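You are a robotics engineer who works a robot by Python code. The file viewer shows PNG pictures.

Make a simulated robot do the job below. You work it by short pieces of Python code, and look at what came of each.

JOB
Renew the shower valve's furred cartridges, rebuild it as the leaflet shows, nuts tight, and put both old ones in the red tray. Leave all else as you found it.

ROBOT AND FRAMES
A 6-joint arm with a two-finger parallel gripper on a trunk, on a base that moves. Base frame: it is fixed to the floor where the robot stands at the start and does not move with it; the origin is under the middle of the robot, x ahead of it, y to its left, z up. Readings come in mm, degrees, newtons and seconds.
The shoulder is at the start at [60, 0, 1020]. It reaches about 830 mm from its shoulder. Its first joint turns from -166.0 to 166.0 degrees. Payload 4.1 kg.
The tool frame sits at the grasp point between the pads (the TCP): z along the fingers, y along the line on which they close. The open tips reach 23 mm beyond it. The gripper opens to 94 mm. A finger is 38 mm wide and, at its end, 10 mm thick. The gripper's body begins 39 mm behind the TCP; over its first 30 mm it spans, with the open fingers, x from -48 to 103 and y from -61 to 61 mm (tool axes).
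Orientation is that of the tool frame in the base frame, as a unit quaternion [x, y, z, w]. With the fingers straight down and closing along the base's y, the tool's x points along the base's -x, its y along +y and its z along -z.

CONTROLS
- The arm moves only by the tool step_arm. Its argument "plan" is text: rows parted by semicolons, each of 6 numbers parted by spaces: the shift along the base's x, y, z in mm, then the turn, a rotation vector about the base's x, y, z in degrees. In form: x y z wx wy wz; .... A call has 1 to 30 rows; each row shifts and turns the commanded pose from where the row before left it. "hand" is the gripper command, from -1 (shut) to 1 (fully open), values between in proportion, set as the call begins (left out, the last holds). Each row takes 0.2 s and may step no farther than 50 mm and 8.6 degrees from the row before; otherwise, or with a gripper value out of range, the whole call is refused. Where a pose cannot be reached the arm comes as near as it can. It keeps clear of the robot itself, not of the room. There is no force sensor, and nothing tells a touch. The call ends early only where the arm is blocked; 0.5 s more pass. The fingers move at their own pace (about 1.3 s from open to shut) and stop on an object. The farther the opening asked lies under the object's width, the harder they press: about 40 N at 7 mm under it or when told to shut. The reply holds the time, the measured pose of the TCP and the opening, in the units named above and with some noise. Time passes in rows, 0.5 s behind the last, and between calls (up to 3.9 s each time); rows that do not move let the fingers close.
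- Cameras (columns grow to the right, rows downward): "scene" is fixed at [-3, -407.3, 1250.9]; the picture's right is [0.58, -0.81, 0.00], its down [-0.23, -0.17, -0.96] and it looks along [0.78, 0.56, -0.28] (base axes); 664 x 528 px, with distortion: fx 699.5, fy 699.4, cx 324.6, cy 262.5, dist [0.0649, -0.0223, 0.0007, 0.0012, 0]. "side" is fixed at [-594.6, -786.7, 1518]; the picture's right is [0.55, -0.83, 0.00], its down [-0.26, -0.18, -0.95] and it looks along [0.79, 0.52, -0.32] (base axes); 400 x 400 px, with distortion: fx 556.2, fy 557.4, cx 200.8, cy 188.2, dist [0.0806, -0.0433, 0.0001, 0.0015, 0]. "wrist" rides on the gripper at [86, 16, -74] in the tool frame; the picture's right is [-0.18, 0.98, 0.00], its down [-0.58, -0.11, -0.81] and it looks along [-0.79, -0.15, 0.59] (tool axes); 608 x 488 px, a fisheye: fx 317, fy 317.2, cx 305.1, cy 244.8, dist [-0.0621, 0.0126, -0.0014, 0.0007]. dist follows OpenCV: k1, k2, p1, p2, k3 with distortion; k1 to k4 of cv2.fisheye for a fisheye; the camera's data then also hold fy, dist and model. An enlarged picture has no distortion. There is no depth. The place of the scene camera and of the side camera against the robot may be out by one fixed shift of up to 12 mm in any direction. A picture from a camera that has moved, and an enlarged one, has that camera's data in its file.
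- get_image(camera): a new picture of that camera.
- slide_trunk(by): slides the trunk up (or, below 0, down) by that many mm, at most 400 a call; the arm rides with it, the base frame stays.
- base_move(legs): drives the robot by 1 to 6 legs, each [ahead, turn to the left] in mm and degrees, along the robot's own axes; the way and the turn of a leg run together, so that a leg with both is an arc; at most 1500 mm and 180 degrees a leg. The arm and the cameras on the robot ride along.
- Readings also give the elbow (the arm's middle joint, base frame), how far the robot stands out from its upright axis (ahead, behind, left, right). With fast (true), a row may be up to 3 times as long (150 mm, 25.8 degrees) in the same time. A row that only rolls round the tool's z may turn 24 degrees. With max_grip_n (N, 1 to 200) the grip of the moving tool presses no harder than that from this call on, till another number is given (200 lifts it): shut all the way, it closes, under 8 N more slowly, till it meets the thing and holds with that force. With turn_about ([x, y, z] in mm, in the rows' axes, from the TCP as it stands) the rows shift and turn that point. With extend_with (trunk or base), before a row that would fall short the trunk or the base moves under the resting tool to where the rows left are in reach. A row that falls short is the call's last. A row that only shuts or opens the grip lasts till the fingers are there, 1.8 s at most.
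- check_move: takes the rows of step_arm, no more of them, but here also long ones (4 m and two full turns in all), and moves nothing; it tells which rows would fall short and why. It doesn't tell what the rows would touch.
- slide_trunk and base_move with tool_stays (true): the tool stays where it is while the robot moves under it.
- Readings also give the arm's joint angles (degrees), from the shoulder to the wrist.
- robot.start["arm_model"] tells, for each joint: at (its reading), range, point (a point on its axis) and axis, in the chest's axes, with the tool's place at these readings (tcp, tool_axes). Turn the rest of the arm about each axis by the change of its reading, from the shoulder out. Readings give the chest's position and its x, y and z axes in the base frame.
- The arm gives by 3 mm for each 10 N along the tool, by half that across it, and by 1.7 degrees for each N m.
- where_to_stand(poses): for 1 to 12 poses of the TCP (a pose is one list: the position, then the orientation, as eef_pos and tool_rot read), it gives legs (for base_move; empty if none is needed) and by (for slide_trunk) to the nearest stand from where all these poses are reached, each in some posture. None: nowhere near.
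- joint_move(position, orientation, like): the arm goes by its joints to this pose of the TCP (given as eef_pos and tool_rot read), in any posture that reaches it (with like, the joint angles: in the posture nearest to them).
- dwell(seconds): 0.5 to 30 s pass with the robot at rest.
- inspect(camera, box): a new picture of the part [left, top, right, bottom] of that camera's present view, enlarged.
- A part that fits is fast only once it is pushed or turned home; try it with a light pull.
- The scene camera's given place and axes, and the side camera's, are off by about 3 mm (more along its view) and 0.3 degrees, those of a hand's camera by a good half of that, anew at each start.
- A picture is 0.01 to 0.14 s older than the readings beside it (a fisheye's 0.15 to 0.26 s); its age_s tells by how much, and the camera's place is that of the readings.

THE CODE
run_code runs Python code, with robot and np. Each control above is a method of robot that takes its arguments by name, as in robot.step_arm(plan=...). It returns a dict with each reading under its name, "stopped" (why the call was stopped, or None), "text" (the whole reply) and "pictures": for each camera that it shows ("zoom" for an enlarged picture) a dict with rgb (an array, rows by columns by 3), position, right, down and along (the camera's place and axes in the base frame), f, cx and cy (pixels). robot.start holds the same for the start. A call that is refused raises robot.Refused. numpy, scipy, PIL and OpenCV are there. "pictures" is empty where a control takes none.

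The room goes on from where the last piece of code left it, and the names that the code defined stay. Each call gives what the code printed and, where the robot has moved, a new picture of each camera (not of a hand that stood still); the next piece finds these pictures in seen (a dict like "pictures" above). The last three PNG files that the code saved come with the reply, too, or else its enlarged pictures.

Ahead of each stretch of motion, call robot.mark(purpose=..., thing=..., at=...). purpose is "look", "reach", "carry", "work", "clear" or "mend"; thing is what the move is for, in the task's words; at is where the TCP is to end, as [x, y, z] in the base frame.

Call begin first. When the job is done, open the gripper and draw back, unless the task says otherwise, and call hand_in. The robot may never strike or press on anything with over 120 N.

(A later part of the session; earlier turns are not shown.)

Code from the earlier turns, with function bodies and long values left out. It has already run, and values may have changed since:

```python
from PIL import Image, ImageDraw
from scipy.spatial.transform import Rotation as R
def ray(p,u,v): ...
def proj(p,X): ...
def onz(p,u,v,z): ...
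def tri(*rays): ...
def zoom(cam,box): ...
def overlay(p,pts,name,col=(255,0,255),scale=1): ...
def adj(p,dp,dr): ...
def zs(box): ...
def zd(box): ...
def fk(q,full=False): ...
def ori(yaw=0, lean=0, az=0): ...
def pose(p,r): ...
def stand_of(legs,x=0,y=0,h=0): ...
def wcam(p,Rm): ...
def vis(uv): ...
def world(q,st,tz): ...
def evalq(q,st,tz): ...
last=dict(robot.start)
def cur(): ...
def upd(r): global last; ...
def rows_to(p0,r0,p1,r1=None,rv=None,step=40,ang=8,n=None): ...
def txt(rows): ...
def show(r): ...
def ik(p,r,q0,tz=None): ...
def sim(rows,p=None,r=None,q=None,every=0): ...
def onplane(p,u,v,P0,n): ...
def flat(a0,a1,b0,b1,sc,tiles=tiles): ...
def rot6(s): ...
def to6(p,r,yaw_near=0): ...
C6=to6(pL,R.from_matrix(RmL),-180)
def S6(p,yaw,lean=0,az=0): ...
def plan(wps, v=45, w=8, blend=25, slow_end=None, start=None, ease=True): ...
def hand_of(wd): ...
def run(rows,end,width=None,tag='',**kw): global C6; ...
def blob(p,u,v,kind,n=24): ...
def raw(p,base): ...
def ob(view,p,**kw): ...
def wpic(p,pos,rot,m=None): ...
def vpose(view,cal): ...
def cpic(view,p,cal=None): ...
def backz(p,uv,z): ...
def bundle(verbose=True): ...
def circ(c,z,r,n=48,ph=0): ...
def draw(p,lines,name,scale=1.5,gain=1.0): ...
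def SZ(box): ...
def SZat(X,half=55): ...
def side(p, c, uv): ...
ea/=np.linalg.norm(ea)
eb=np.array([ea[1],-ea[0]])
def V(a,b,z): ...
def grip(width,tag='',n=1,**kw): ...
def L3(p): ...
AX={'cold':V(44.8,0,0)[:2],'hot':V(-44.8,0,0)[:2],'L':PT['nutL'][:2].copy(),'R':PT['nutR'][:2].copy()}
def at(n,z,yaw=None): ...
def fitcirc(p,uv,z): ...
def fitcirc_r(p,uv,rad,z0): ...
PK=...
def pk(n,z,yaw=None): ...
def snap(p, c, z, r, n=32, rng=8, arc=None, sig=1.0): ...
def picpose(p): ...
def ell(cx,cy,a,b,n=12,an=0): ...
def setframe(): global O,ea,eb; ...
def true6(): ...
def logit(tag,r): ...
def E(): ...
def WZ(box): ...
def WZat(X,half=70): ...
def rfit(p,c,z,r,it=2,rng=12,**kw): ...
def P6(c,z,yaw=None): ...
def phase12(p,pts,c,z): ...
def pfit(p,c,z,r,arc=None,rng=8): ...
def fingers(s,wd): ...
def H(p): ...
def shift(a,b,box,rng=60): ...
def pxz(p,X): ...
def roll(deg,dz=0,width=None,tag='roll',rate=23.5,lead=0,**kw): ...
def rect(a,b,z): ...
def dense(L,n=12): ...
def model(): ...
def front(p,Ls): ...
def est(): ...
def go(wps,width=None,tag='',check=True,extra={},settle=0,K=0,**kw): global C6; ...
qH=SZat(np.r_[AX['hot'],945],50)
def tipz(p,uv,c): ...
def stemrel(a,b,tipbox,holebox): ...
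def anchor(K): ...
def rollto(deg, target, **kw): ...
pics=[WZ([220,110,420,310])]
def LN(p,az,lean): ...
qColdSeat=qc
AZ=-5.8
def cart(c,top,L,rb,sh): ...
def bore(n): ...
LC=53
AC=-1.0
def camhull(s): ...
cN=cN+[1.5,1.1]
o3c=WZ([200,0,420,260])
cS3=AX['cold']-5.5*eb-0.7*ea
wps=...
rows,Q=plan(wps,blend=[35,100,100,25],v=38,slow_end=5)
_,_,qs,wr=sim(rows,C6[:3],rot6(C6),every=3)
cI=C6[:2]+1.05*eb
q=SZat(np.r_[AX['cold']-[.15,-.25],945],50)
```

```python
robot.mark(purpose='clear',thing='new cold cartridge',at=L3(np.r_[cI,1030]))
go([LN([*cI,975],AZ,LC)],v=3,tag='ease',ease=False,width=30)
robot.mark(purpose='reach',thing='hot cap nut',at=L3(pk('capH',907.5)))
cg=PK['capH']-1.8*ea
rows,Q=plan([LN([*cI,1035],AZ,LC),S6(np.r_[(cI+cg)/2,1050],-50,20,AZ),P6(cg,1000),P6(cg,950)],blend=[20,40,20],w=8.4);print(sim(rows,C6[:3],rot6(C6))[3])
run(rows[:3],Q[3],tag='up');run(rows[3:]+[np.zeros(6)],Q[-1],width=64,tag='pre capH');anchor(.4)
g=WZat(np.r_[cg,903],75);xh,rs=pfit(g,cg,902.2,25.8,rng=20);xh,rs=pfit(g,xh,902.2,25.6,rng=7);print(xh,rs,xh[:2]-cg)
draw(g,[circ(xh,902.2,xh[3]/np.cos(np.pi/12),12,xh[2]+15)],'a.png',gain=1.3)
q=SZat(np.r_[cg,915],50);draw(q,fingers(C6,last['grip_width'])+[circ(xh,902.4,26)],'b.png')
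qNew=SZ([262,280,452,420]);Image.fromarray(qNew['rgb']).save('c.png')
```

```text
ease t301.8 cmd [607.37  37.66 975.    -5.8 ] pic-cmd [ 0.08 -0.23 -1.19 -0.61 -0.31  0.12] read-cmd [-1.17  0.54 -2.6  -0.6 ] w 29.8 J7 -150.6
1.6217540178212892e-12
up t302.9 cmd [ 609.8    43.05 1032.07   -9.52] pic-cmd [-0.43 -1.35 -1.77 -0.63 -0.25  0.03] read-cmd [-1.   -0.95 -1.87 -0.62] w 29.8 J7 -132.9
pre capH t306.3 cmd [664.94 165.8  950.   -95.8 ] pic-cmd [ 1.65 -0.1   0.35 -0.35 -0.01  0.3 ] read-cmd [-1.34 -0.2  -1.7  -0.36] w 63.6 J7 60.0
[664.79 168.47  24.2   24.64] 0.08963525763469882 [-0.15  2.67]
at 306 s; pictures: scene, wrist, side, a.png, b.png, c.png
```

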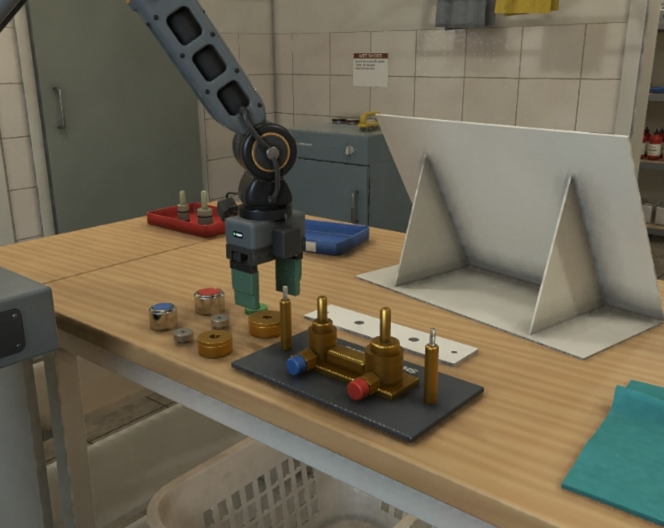

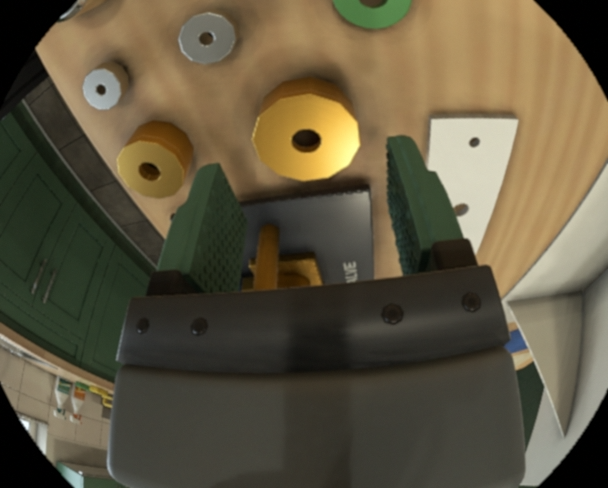

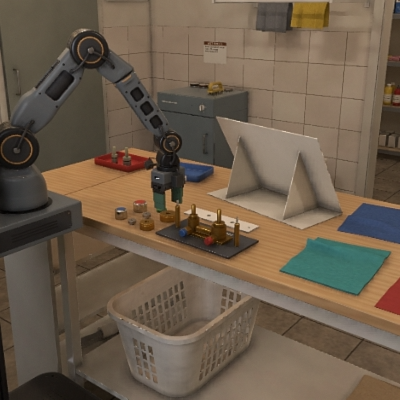

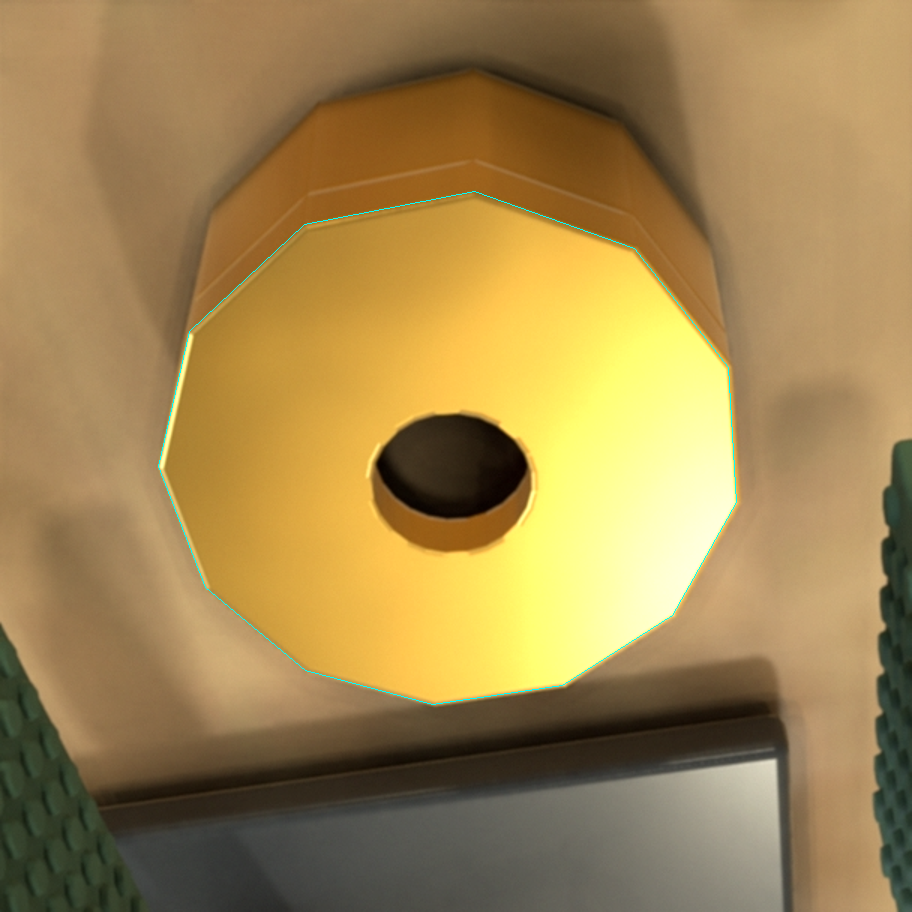

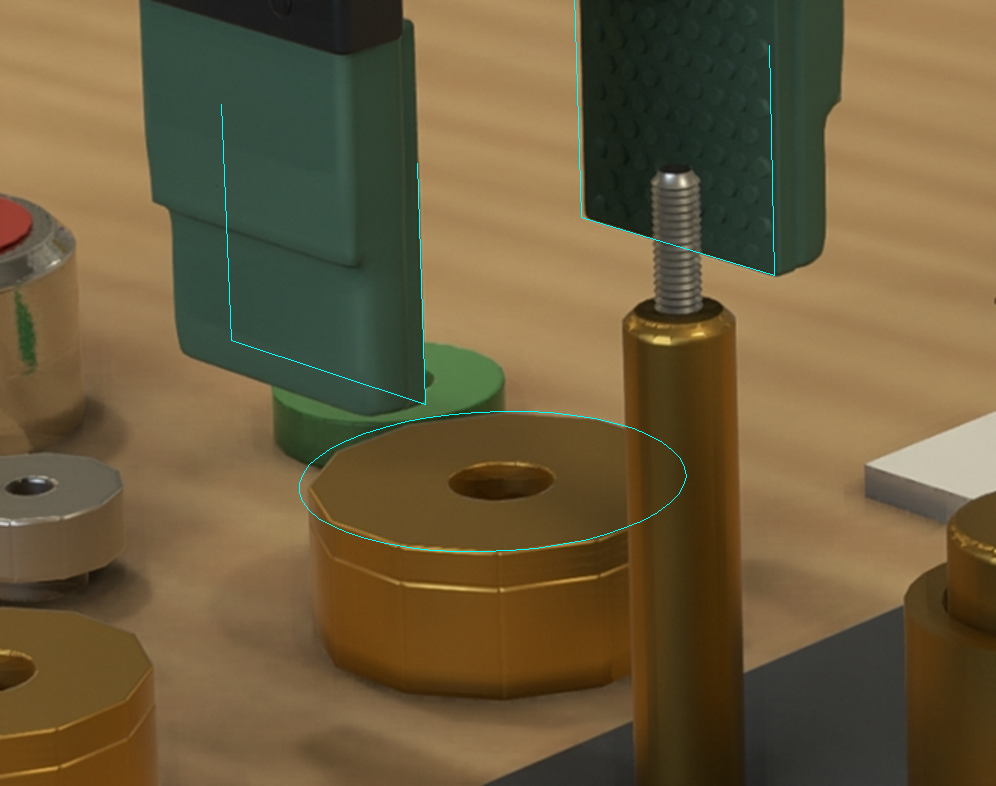

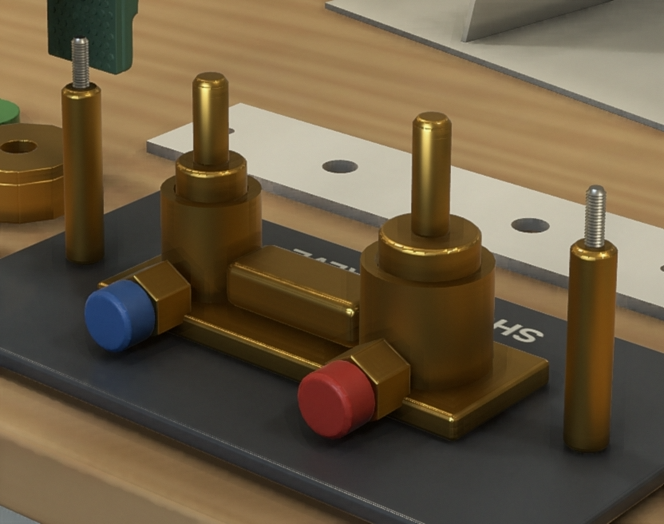

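```python
def pfit_s(p,c,z,ap,rng=16,arc=None):
    x,rs=pfit(p,c,z,ap/.975,rng=rng,arc=arc);x,rs=pfit(p,x,z,x[3]/.975,rng=6,arc=arc)
    o=p['position'];k=ap/x[3];X=o+(np.r_[x[:2],z]-o)*k
    return X,x[2],rs
print(pfit_s(g,xh,902.2,25.3))
cg=np.array([664.8,166.6])
go([P6(cg,907.6)],tag='down',slow_end=6)
grip(0,'shut')
robot.mark(purpose='carry',thing='hot cap nut',at=L3(at('hot',958)))
go([P6(cg,1040,-60),at('hot',1045,90),at('hot',1014,105)],blend=[50,15],w=8.4,slow_end=4,settle=2,K=.4,tag='over hot')
n=WZ([220,60,420,290]);Xh,ph,rs=pfit_s(H(n),(0,0),-5.5,25.3);print('in hand',Xh,ph,rs)
Xw=C6[:3]+R.from_euler('z',C6[3],degrees=True).apply(Xh);print(Xw,AX['hot'])
draw(n,[circ(Xw,Xw[2],26.2,12,ph+C6[3]+15),circ(AX['hot'],981,4.5)]+bore('hot')+[circ(AX['hot'],943.3,15.8)],'a.png',gain=1.4)
q=SZat(np.r_[AX['hot'],970],65);draw(q,fingers(C6,last['grip_width'])+[circ(Xw,Xw[2]-20.2,26.2),circ(AX['hot'],981,4.5)],'b.png',gain=1.3)
```

```text
(array([663.9 , 165.25, 897.65]), np.float64(24.49252512559743), np.float64(0.07354394556906385))
down t307.4 cmd [664.8 166.6 907.6 -95.8] pic-cmd [ 1.29 -0.4  -0.14 -0.27  0.1   0.24] read-cmd [-1.4   0.2  -1.1  -0.36] w 63.6 J7 60.0
shut t308.7 cmd [664.8 166.6 907.6 -95.8] pic-cmd [ 1.29 -0.33 -0.   -0.25  0.08  0.25] read-cmd [-1.5  0.3 -1.  -0.2] w 50.0 J7 60.1
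over hot t314.6 cmd [ 602.83  -51.55 1014.    105.  ] pic-cmd [ 0.34 -1.13  0.01 -0.48  0.2  -0.03] read-cmd [-2.23  0.55 -1.4  -0.3 ] w 50.0 J7 -164.5
in hand [ 0.58 -0.06 -5.03] 0.22956808354255998 0.10376120898946262
[ 602.74  -51.15 1009.13] [602.83 -51.55]
at 315 s; pictures: scene, wrist, side, a.png, b.png
```

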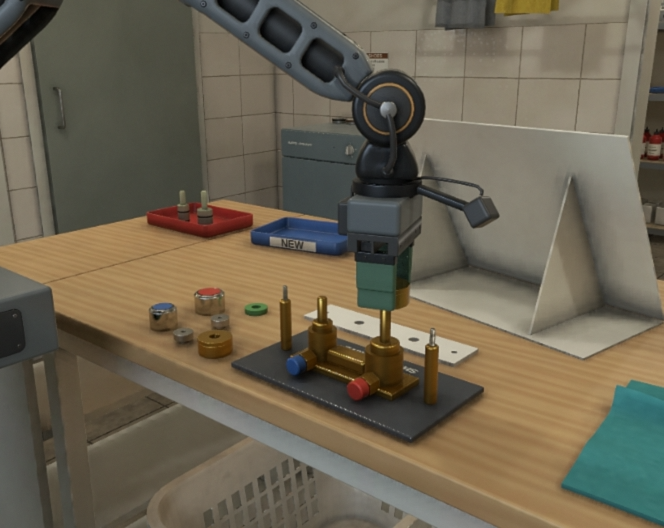

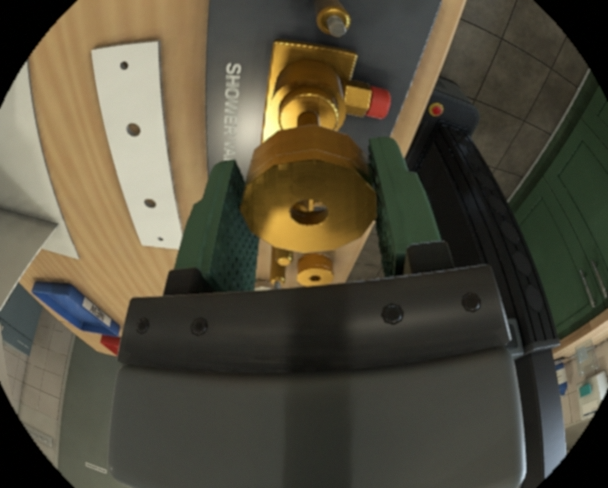

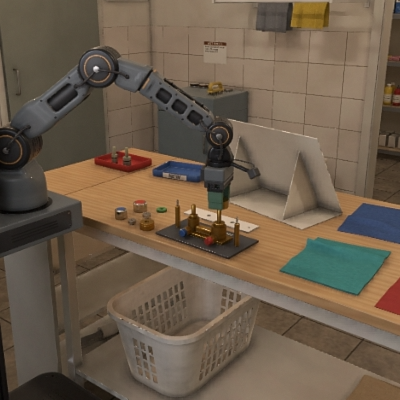

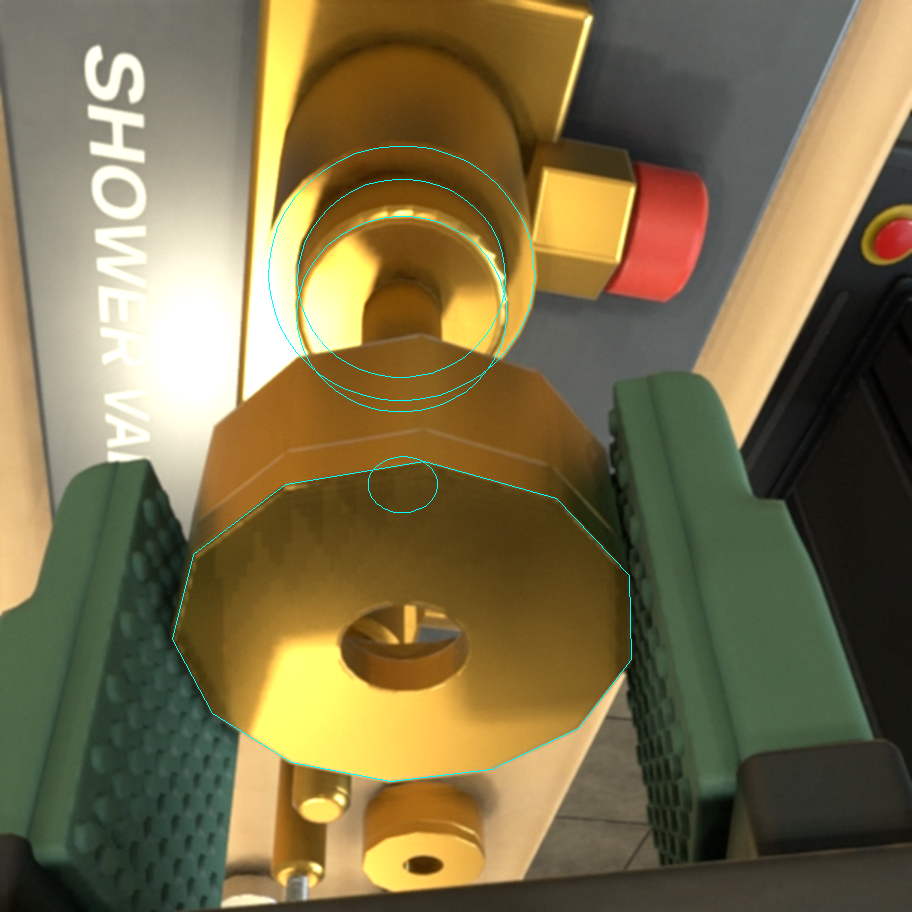

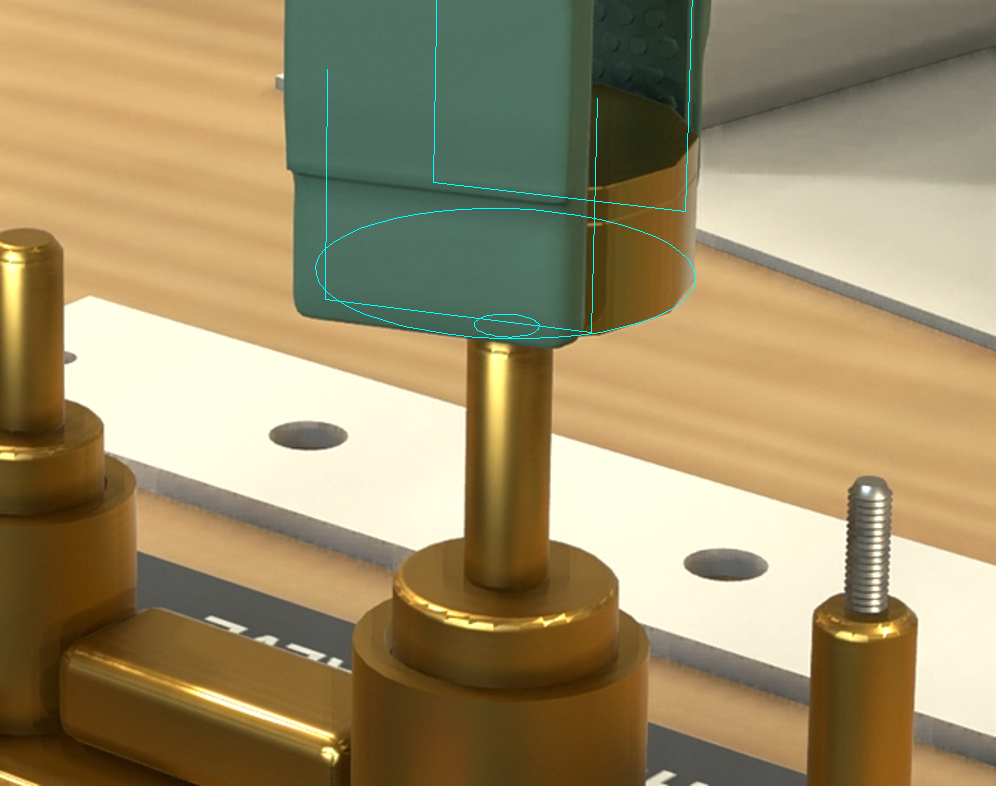

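```python
cH=C6[:2]+[.15,-.45]
robot.mark(purpose='work',thing='hot cap nut',at=L3(P6(cH,953.5)))
go([P6(cH,1008,105),P6(cH,957.0,105)],v=12,blend=2,slow_end=2.5,tag='onto thread',settle=1)
p0_=WZ([220,110,420,310]);qa=SZat(np.r_[AX['hot'],945],45)
roll(-330,-1.375,tag='tighten 0');p1_=WZ([220,110,420,310]);qb=SZat(np.r_[AX['hot'],945],45)
Image.fromarray(np.hstack([p['rgb'][150:,130:410] for p in (p0_,p1_,pics[2],pics[1])])).save('a.png')
draw(qa,[circ(AX['hot'],933,26.1)],'b.png',gain=1.3);draw(qb,[circ(AX['hot'],931.6,26.1)],'c.png',gain=1.3)
```

```text
onto thread t316.3 cmd [602.98 -52.17 957.   105.  ] pic-cmd [-1.1  -0.13  0.15 -0.45  0.1  -0.08] read-cmd [-2.08  0.07  0.8  -0.46] w 50.1 J7 -164.5
tighten 0 t319.9 cmd [ 602.98  -52.17  955.62 -225.  ] pic-cmd [ 0.92  0.28  1.18 -0.55  0.39  0.  ] read-cmd [-2.18 -0.13  0.17 -0.54] w 50.1 J7 165.6
at 320 s; pictures: scene, wrist, side, a.png, b.png, c.png
```

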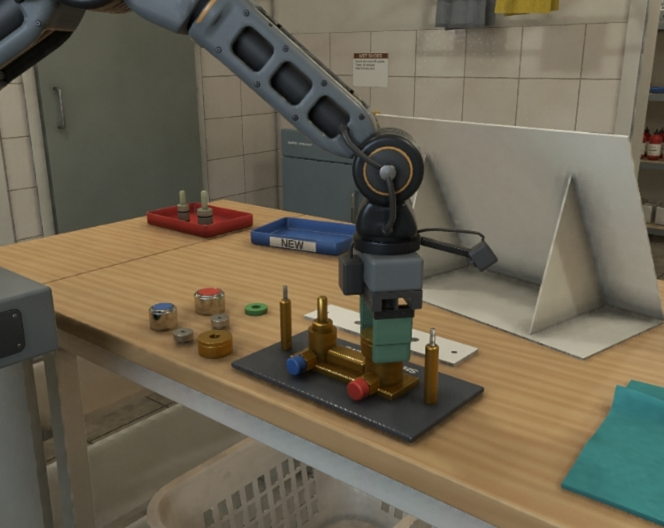

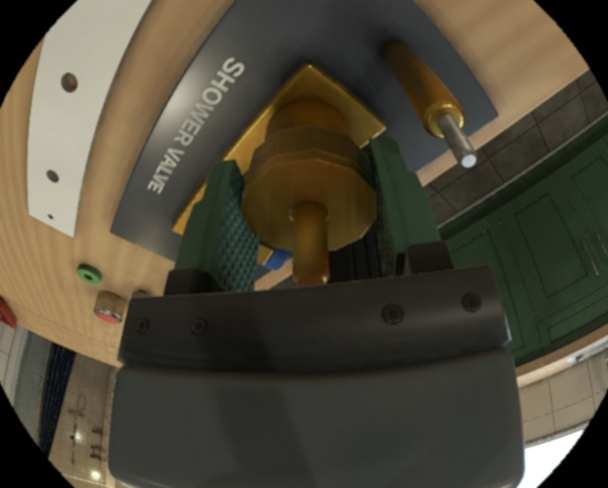

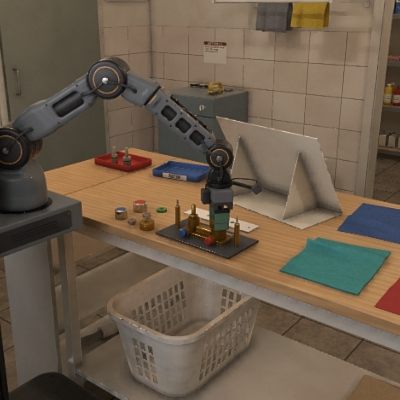

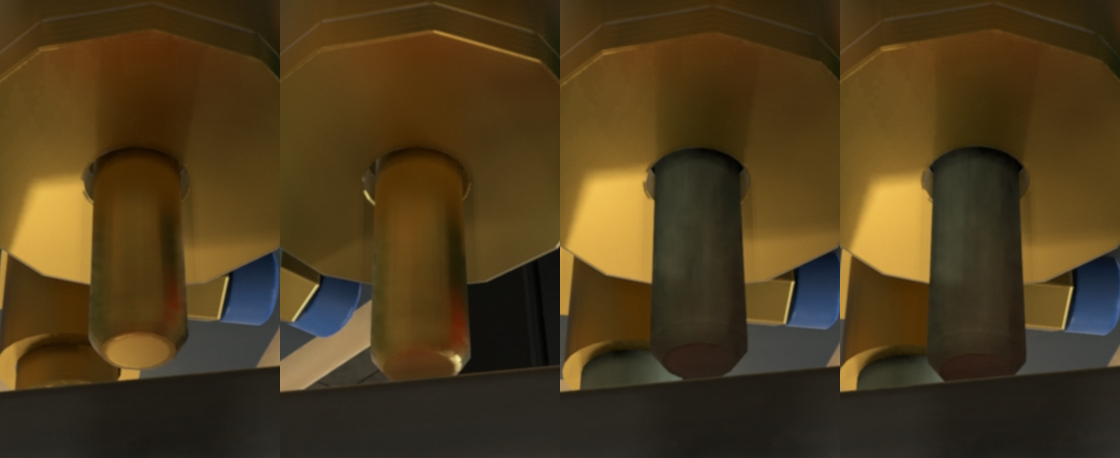

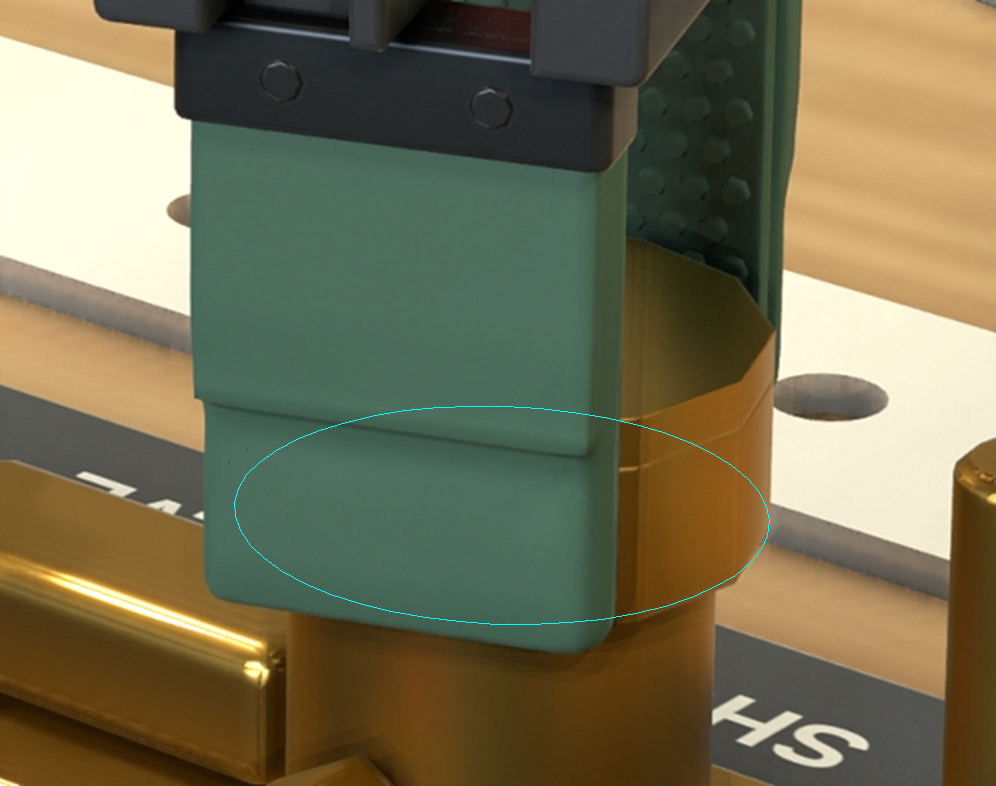

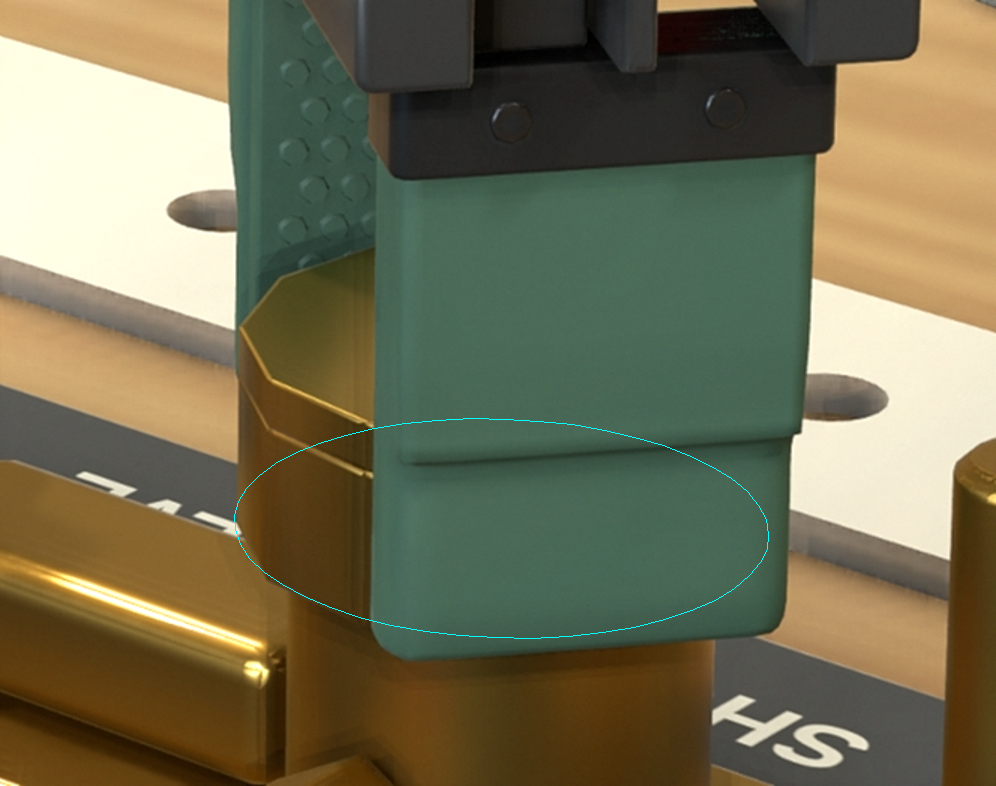

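```python
def regrip_tighten(wd,deg,dz,tag,up=0.,back=330,**kw):
    roll(back,up,width=wd,lead=1,tag='back');roll(-deg,dz,width=0,lead=1,tag=tag,**kw)
regrip_tighten(57.5,330,-1.375,'tighten 1',up=1.0);p2_=WZ([220,110,420,310])
regrip_tighten(57.5,330,-1.375,'tighten 2');p3_=WZ([220,110,420,310]);qb=SZat(np.r_[AX['hot'],945],45)
for p in(p1_,p2_,p3_): print(pfit_s(H(p),(0,0),-5,25.3))
Image.fromarray(np.hstack([p['rgb'][50:,130:410] for p in (p1_,p2_,p3_)])).save('a.png')
draw(qb,[circ(AX['hot'],928.2,26.1),circ(AX['hot'],948.6,26.1)],'c.png',gain=1.3)
```

```text
back t324.1 cmd [602.98 -52.17 956.62 105.  ] pic-cmd [-0.01 -0.44 -0.12 -0.04  0.13 -0.01] read-cmd [-0.48 -0.43 -0.52  0.11] w 57.9 J7 -164.8
tighten 1 t328.3 cmd [ 602.98  -52.17  955.25 -225.  ] pic-cmd [ 0.37 -1.3  -0.06 -0.64  0.11  0.05] read-cmd [-2.08 -0.13 -1.35 -0.65] w 51.5 J7 165.9
back t332.3 cmd [602.98 -52.17 955.25 105.  ] pic-cmd [-0.28 -0.79 -0.44 -0.14  0.01  0.  ] read-cmd [-2.18  0.27 -1.65 -0.05] w 57.6 J7 -164.5
tighten 2 t336.4 cmd [ 602.98  -52.17  953.88 -225.  ] pic-cmd [-0.82 -0.14 -0.09 -0.31 -0.01  0.11] read-cmd [-2.08  1.37 -0.67 -0.28] w 50.1 J7 165.7
(array([ 0.24, -0.19, -4.45]), np.float64(0.43279768747161995), np.float64(0.08361175448196079))
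(array([ 0.93, -0.11, -4.76]), np.float64(0.18952424976615845), np.float64(0.0497087214622951))
(array([-0.07, -0.14, -4.07]), np.float64(29.56230514354263), np.float64(0.07484091780139579))
at 336 s; pictures: scene, wrist, side, a.png, c.png
```

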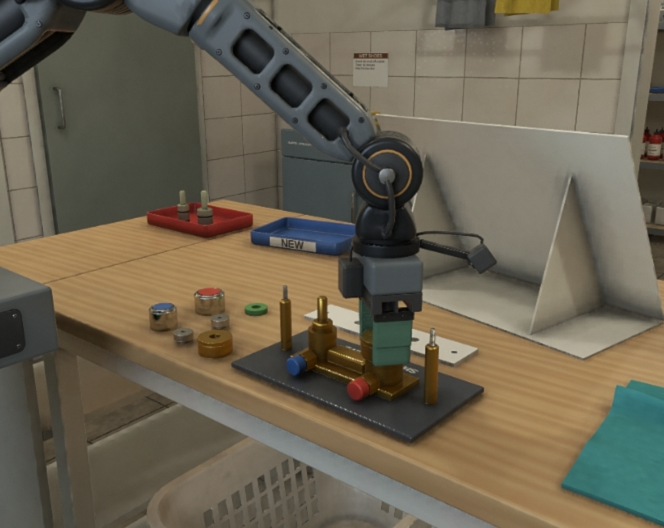

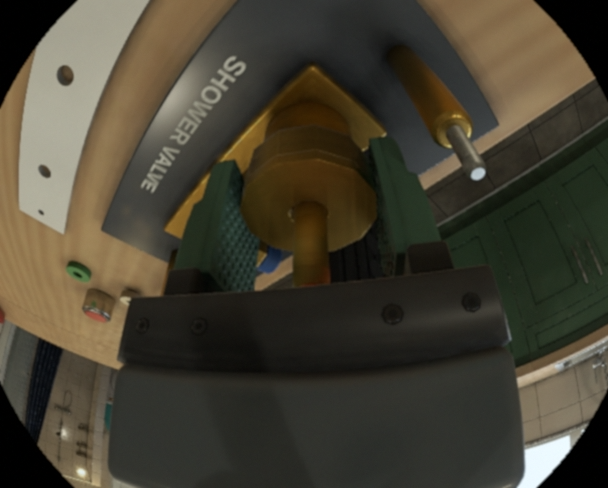

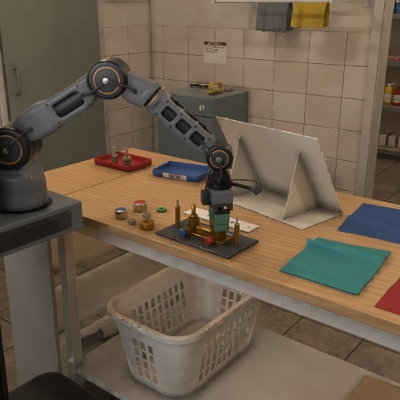

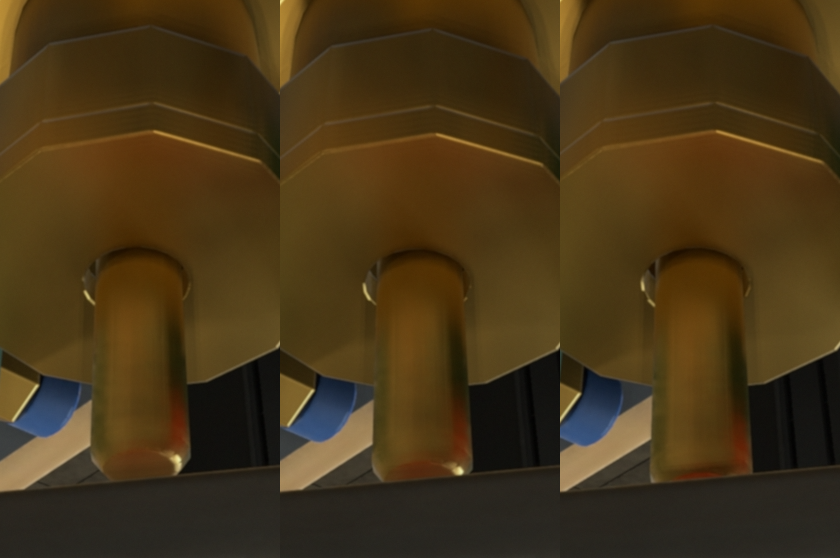

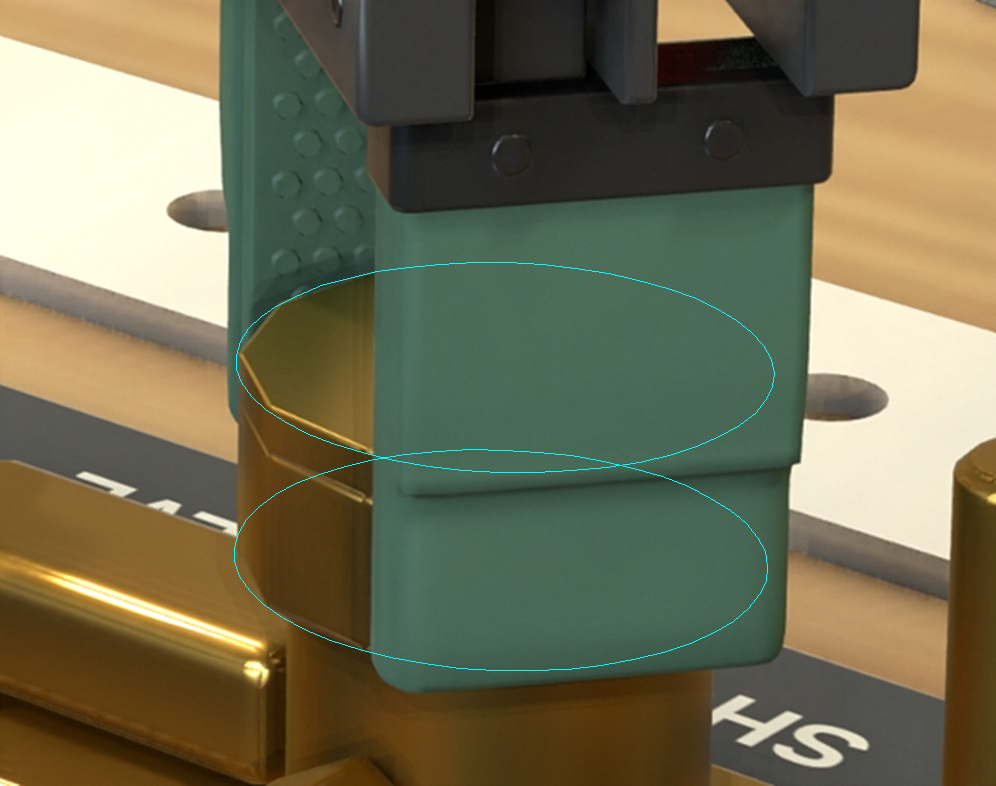

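```python
def wrap(a): return (a+15)%30-15
def state(ap,z,box=[220,90,420,290]):
    p=WZ(box);X,ph,rs=pfit_s(H(p),(0,0),z,ap,rng=12);ye=est()[3]-C6[3]
    return p,wrap(ph),ye,rs,X
def snug(ap,z,first,step,nmax,pitch,box=[220,90,420,290],lead=1):
    out=[];tot=0
    for i in range(nmax):
        d=first if i==0 else step
        if i==0: roll(-d,-pitch*d/360,width=0,lead=lead,tag='snug')
        else: run([np.array([0,0,-pitch*d/720,0,0,-d/2])]*2,C6+[0,0,-pitch*d/360,-d,0,0],tag='snug')
        tot+=d;p,ph,ye,rs,X=state(ap,z,box);out.append(p);print('   turned',tot,'slip %.1f yaw lag %.1f'%(ph,ye),round(rs,2),X)
        if (abs(ph)>3.5 and rs<.15) or ye>1.5: break
    return out
sB=SZ([225,300,495,445])
roll(240,0,width=57.5,lead=1,tag='back')
ps=snug(25.3,-4.5,80,20,7,1.5)
Image.fromarray(np.hstack([p['rgb'][100:520,60:480] for p in ps[-3:]])).save('a.png')
s1_=SZ([225,300,495,445]);print(shift(sB,s1_,(20,200,120,300),15),shift(sB,s1_,(400,380,520,470),15))
```

```text
back t339.9 cmd [602.98 -52.17 953.88  15.  ] pic-cmd [-0.27 -1.04 -0.79 -0.28  0.01 -0.06] read-cmd [-1.48 -0.43 -0.98 -0.3 ] w 58.1 J7 -74.3
snug t342.0 cmd [602.98 -52.17 953.54 -65.  ] pic-cmd [-1.    0.56 -0.09 -0.39  0.11 -0.01] read-cmd [-2.18 -0.13 -2.34 -0.35] w 50.0 J7 5.6
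   turned 80 slip -0.4 yaw lag -0.4 0.08 [ 0.63 -0.15 -4.2 ]
snug t342.7 cmd [602.98 -52.17 953.46 -85.  ] pic-cmd [-1.19  1.32 -0.09  0.05  0.02 -0.04] read-cmd [-2.18 -0.03 -2.36 -0.06] w 50.0 J7 25.3
   turned 100 slip -0.8 yaw lag -0.0 0.14 [ 1.42 -0.37 -5.14]
snug t343.5 cmd [ 602.98  -52.17  953.37 -105.  ] pic-cmd [-0.11  1.81 -0.09  1.56 -0.03  0.07] read-cmd [-1.98  0.37 -2.17  1.76] w 49.9 J7 43.8
   turned 120 slip 0.9 yaw lag 1.7 0.07 [ 1.24 -0.12 -4.4 ]
[-0.01  0.03  1.  ] [-0.03 -0.    1.  ]
at 344 s; pictures: scene, wrist, side, a.png
```

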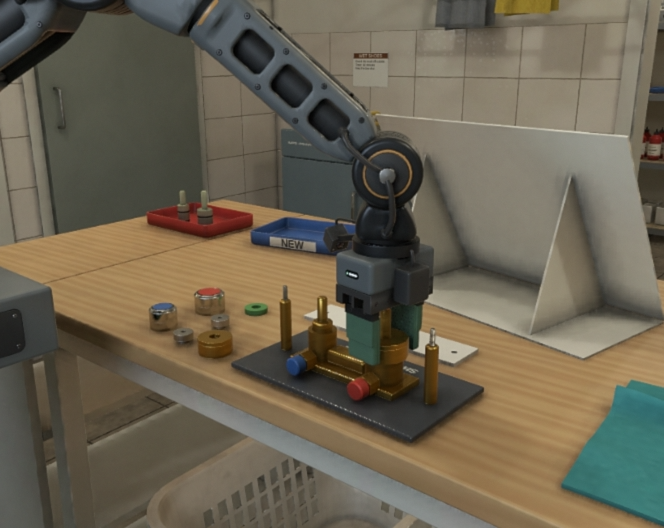

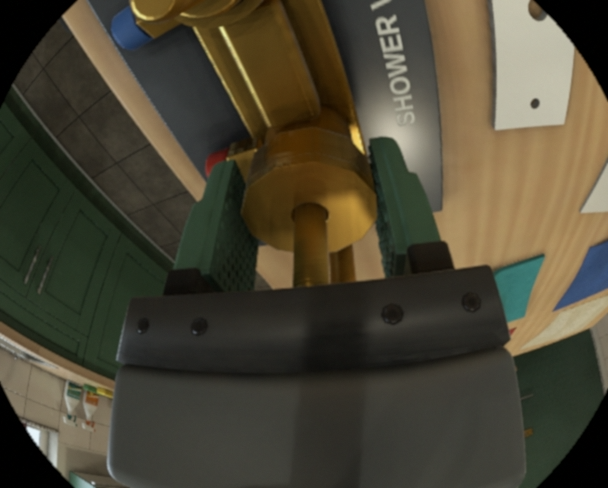

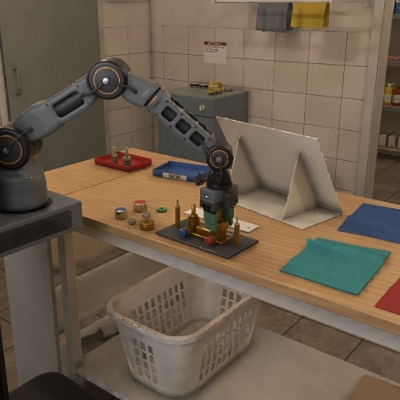

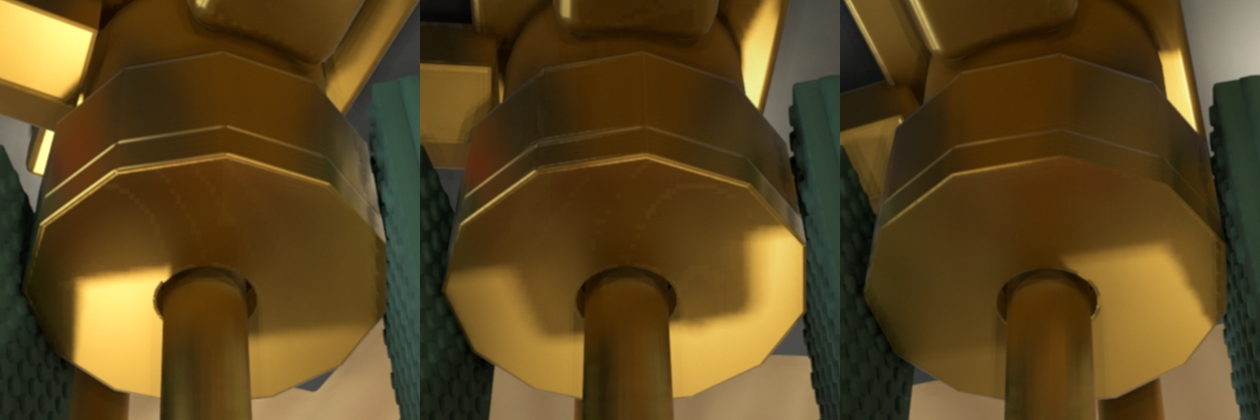

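```python
def nudge(d,ap,z,box=[220,90,420,290]):
    run([np.array([0,0,0,0,0,-d]),np.zeros(6)],C6+[0,0,0,-d,0,0],tag='nudge')
    p,ph,ye,rs,X=state(ap,z,box);print('   nut angle %.1f slip %.1f yaw lag %.1f'%(C6[3]+ye+ph,ph,ye),round(rs,2));return p,C6[3]+ye+ph,ph,ye
prev=C6[3]+1.7+.9;ps=[]
for i in range(3):
    p,an,ph,ye=nudge(7,25.3,-4.5);ps.append(p)
    if prev-an<3: break
    prev=an
Image.fromarray(np.hstack([p['rgb'][100:520,60:480] for p in ps[-3:]])).save('a.png')
s1_=SZ([225,300,495,445]);print(shift(sB,s1_,(20,200,120,300),15),shift(sB,s1_,(400,380,520,470),15))
```

```text
nudge t344.1 cmd [ 602.98  -52.17  953.37 -112.  ] pic-cmd [ 0.21  1.88 -1.11  1.4   0.05  0.05] read-cmd [-1.98  0.17 -2.17  1.48] w 51.0 J7 51.0
   nut angle -107.1 slip 3.4 yaw lag 1.4 0.06
nudge t345.1 cmd [ 602.98  -52.17  953.37 -119.  ] pic-cmd [ 0.42  0.79 -0.26  0.68  0.1  -0.07] read-cmd [-1.88  0.17 -1.87  0.75] w 51.4 J7 58.7
   nut angle -105.0 slip 13.3 yaw lag 0.7 0.07
[-0.02  0.03  1.  ] [-0.03 -0.01  1.  ]
at 345 s; pictures: scene, wrist, side, a.png
```

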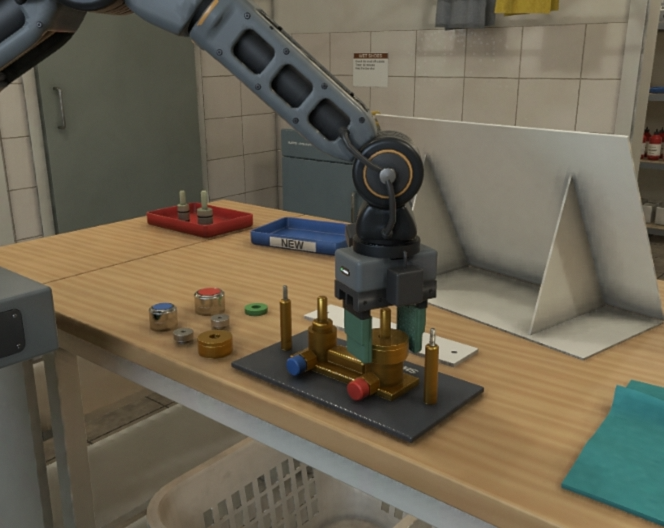

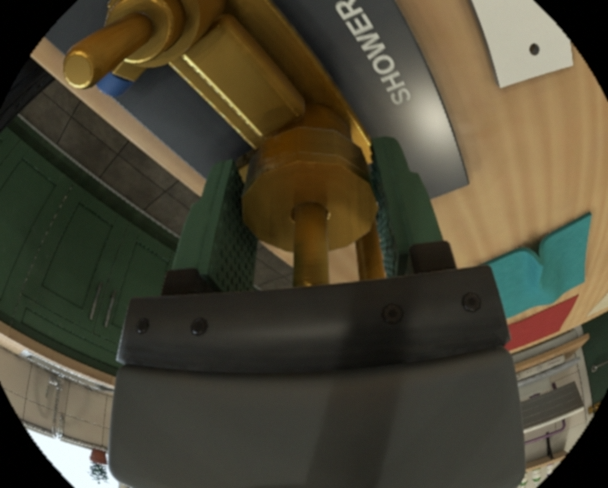

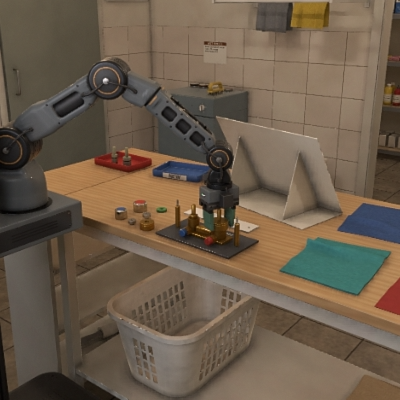

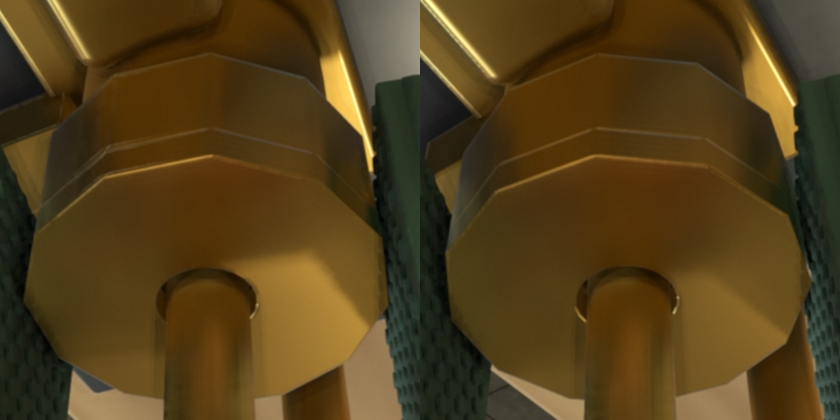

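```python
robot.mark(purpose='clear',thing='hot cap nut',at=L3(P6(cH,1030)))
grip(58,'open')
robot.mark(purpose='reach',thing='cold cap nut',at=L3(pk('capC',907.6)))
cg=PK['capC']+0.3*ea
go([P6(cH,1035,-119),P6(cg,1030),P6(cg,948)],blend=[20,30],slow_end=5,settle=2,K=.4,tag='pre capC')
g=WZat(np.r_[cg,903],70);print(pfit(g,cg,902.2,21.9,rng=20),pfit_s(g,cg,902.2,21.36,rng=20),cg)
q=SZat(np.r_[cg,915],50);draw(q,fingers(C6,last['grip_width'])+[circ(cg,902.4,22.1)],'b.png')
qH2=SZat(np.r_[AX['hot']-[.65,.4],945],50);Image.fromarray(np.hstack([qH['rgb'],qH2['rgb']])).save('a.png');print(qH['cx'],qH2['cx'],qH['cy'],qH2['cy'])
```

```text
open t346.3 cmd [ 602.98  -52.17  953.37 -119.  ] pic-cmd [ 0.99  0.96  0.01 -0.47  0.07  0.07] read-cmd [-1.28 -0.33 -0.67 -0.33] w 58.2 J7 59.8
pre capC t349.7 cmd [575.85 179.14 948.   -95.8 ] pic-cmd [-0.49 -0.05 -0.95 -0.58  0.22  0.14] read-cmd [-0.95  0.66 -1.6  -0.52] w 58.2 J7 52.8
(array([576.01, 178.24,  25.37,  20.93]), np.float64(0.05111012002491577)) (array([575.62, 177.27, 900.59]), np.float64(25.324731860117588), np.float64(0.06918026953614742)) [575.85 179.14]
-62.4 -62.4 -246.3 -246.3
at 350 s; pictures: scene, wrist, side, b.png, a.png
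```

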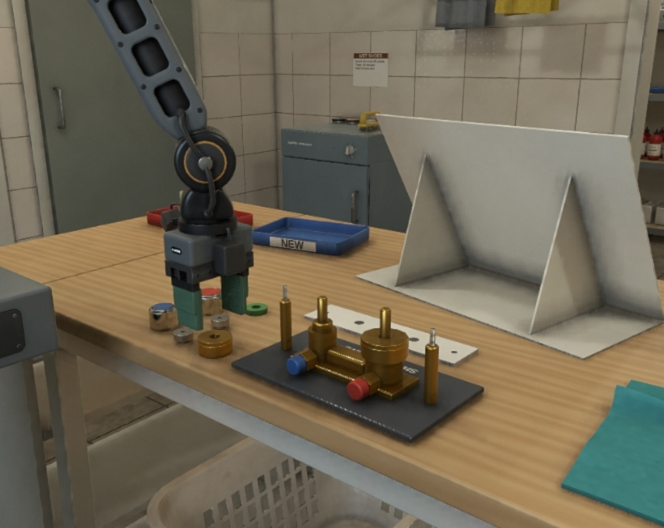

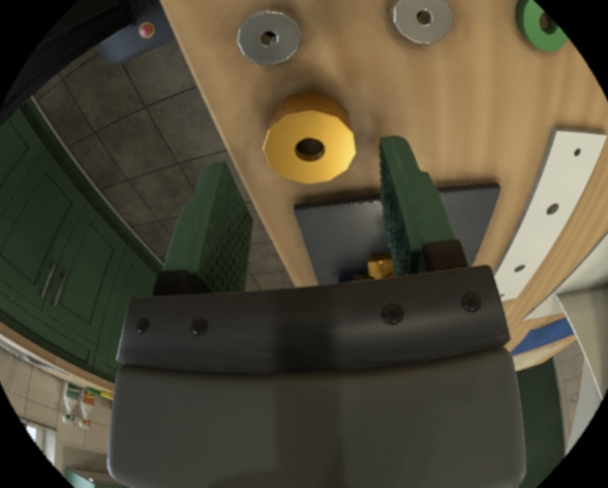

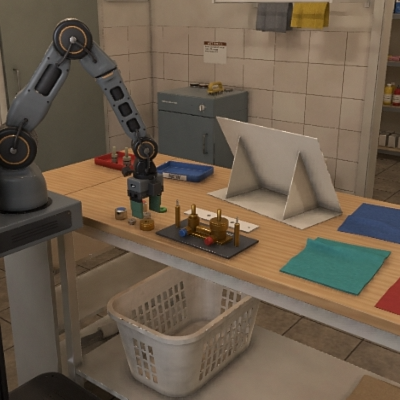

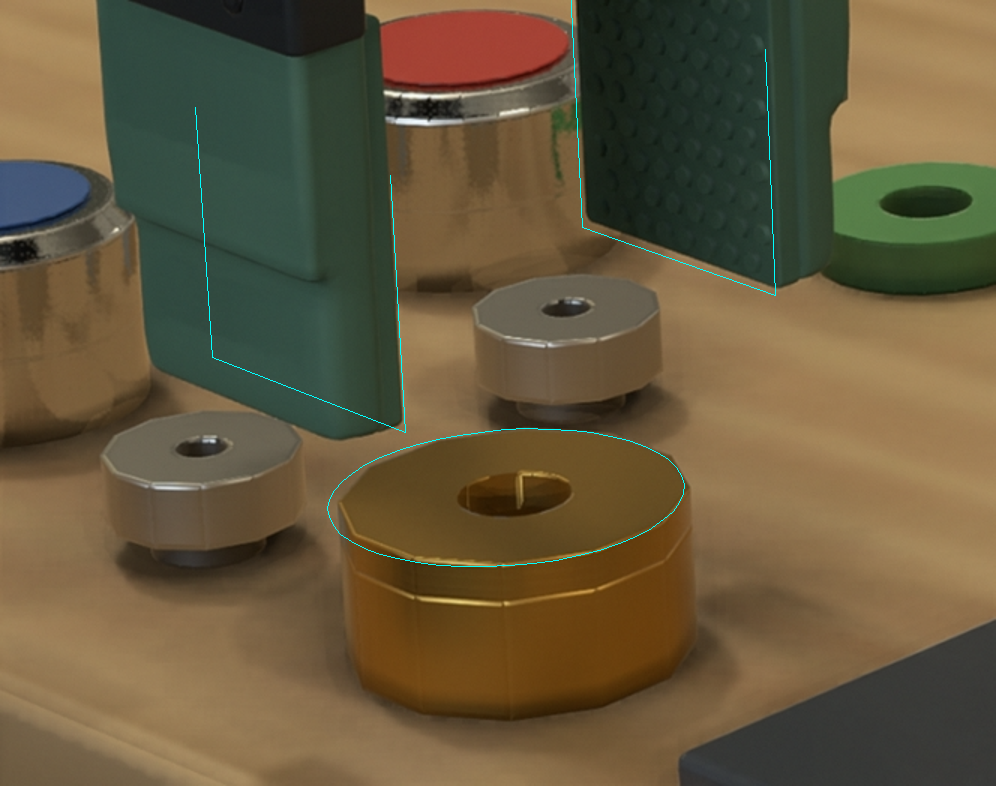

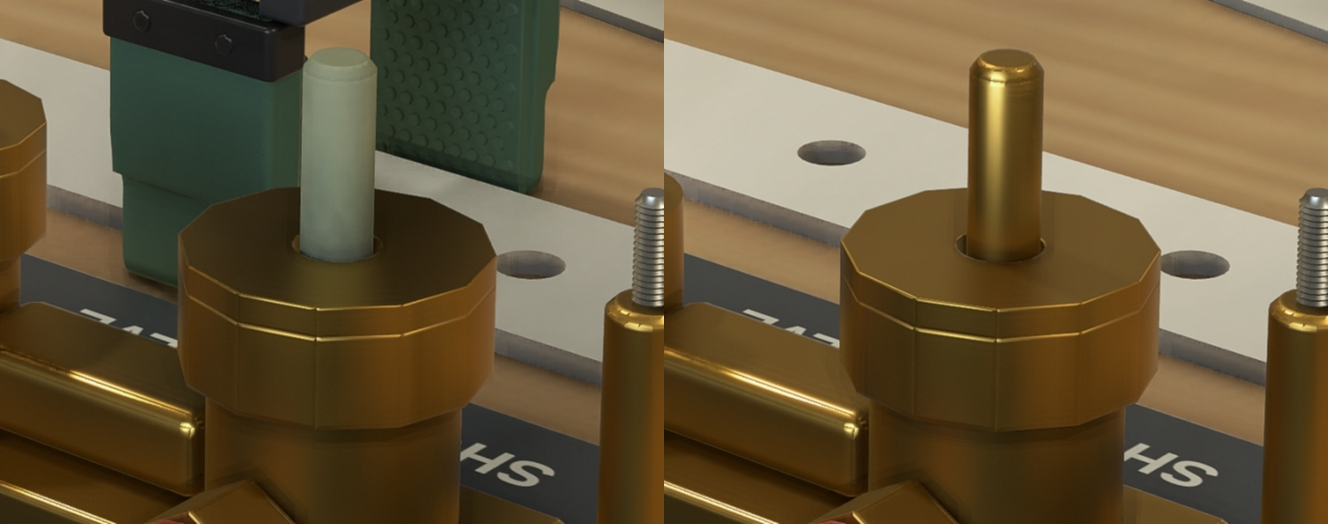

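```python
cg=np.array([575.8,177.8])
go([P6(cg,906.8,-94.5)],tag='down',slow_end=6,width=54)
grip(0,'shut')
robot.mark(purpose='carry',thing='cold cap nut',at=L3(at('cold',958)))
go([P6(cg,1035,-40),at('cold',1035,98),at('cold',1006,112)],blend=[50,15],w=8.4,slow_end=4,settle=2,K=.4,tag='over cold')
n=WZ([220,60,420,290]);Xh,ph,rs=pfit_s(H(n),(0,0),-5.5,21.36);print('in hand',Xh,ph,rs)
Xw=C6[:3]+R.from_euler('z',C6[3],degrees=True).apply(Xh);print(Xw,AX['cold'])
draw(n,[circ(Xw,Xw[2],22.1,12,ph+C6[3]+15),circ(AX['cold'],973,4.5)]+bore('cold')+[circ(AX['cold'],943.3,11.8)],'a.png',gain=1.2)
q=SZat(np.r_[AX['cold'],965],60);draw(q,fingers(C6,last['grip_width'])+[circ(Xw,Xw[2]-20.2,22.1),circ(AX['cold'],973,4.5)]+bore('cold'),'b.png',gain=1.3)
```

```text
down t350.8 cmd [575.8 177.8 906.8 -94.5] pic-cmd [ 0.19  1.44 -1.17 -0.37 -0.1  -0.03] read-cmd [-1.1   0.7  -1.3  -0.28] w 53.9 J7 51.4
shut t352.1 cmd [575.8 177.8 906.8 -94.5] pic-cmd [ 0.35  1.4  -1.21 -0.36 -0.13  0.01] read-cmd [-0.9   0.7  -1.3  -0.28] w 42.4 J7 51.6
over cold t358.0 cmd [ 612.07   37.73 1006.    112.  ] pic-cmd [-0.19 -0.66 -1.06 -0.44  0.16 -0.01] read-cmd [-1.57 -0.43 -0.3  -0.24] w 42.4 J7 -165.0
in hand [ 1.4  -0.22 -4.18] 0.7720908111412876 0.09873378482273054
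[ 611.78   38.83 1001.98] [612.07  37.73]
at 358 s; pictures: scene, wrist, side, a.png, b.png
```

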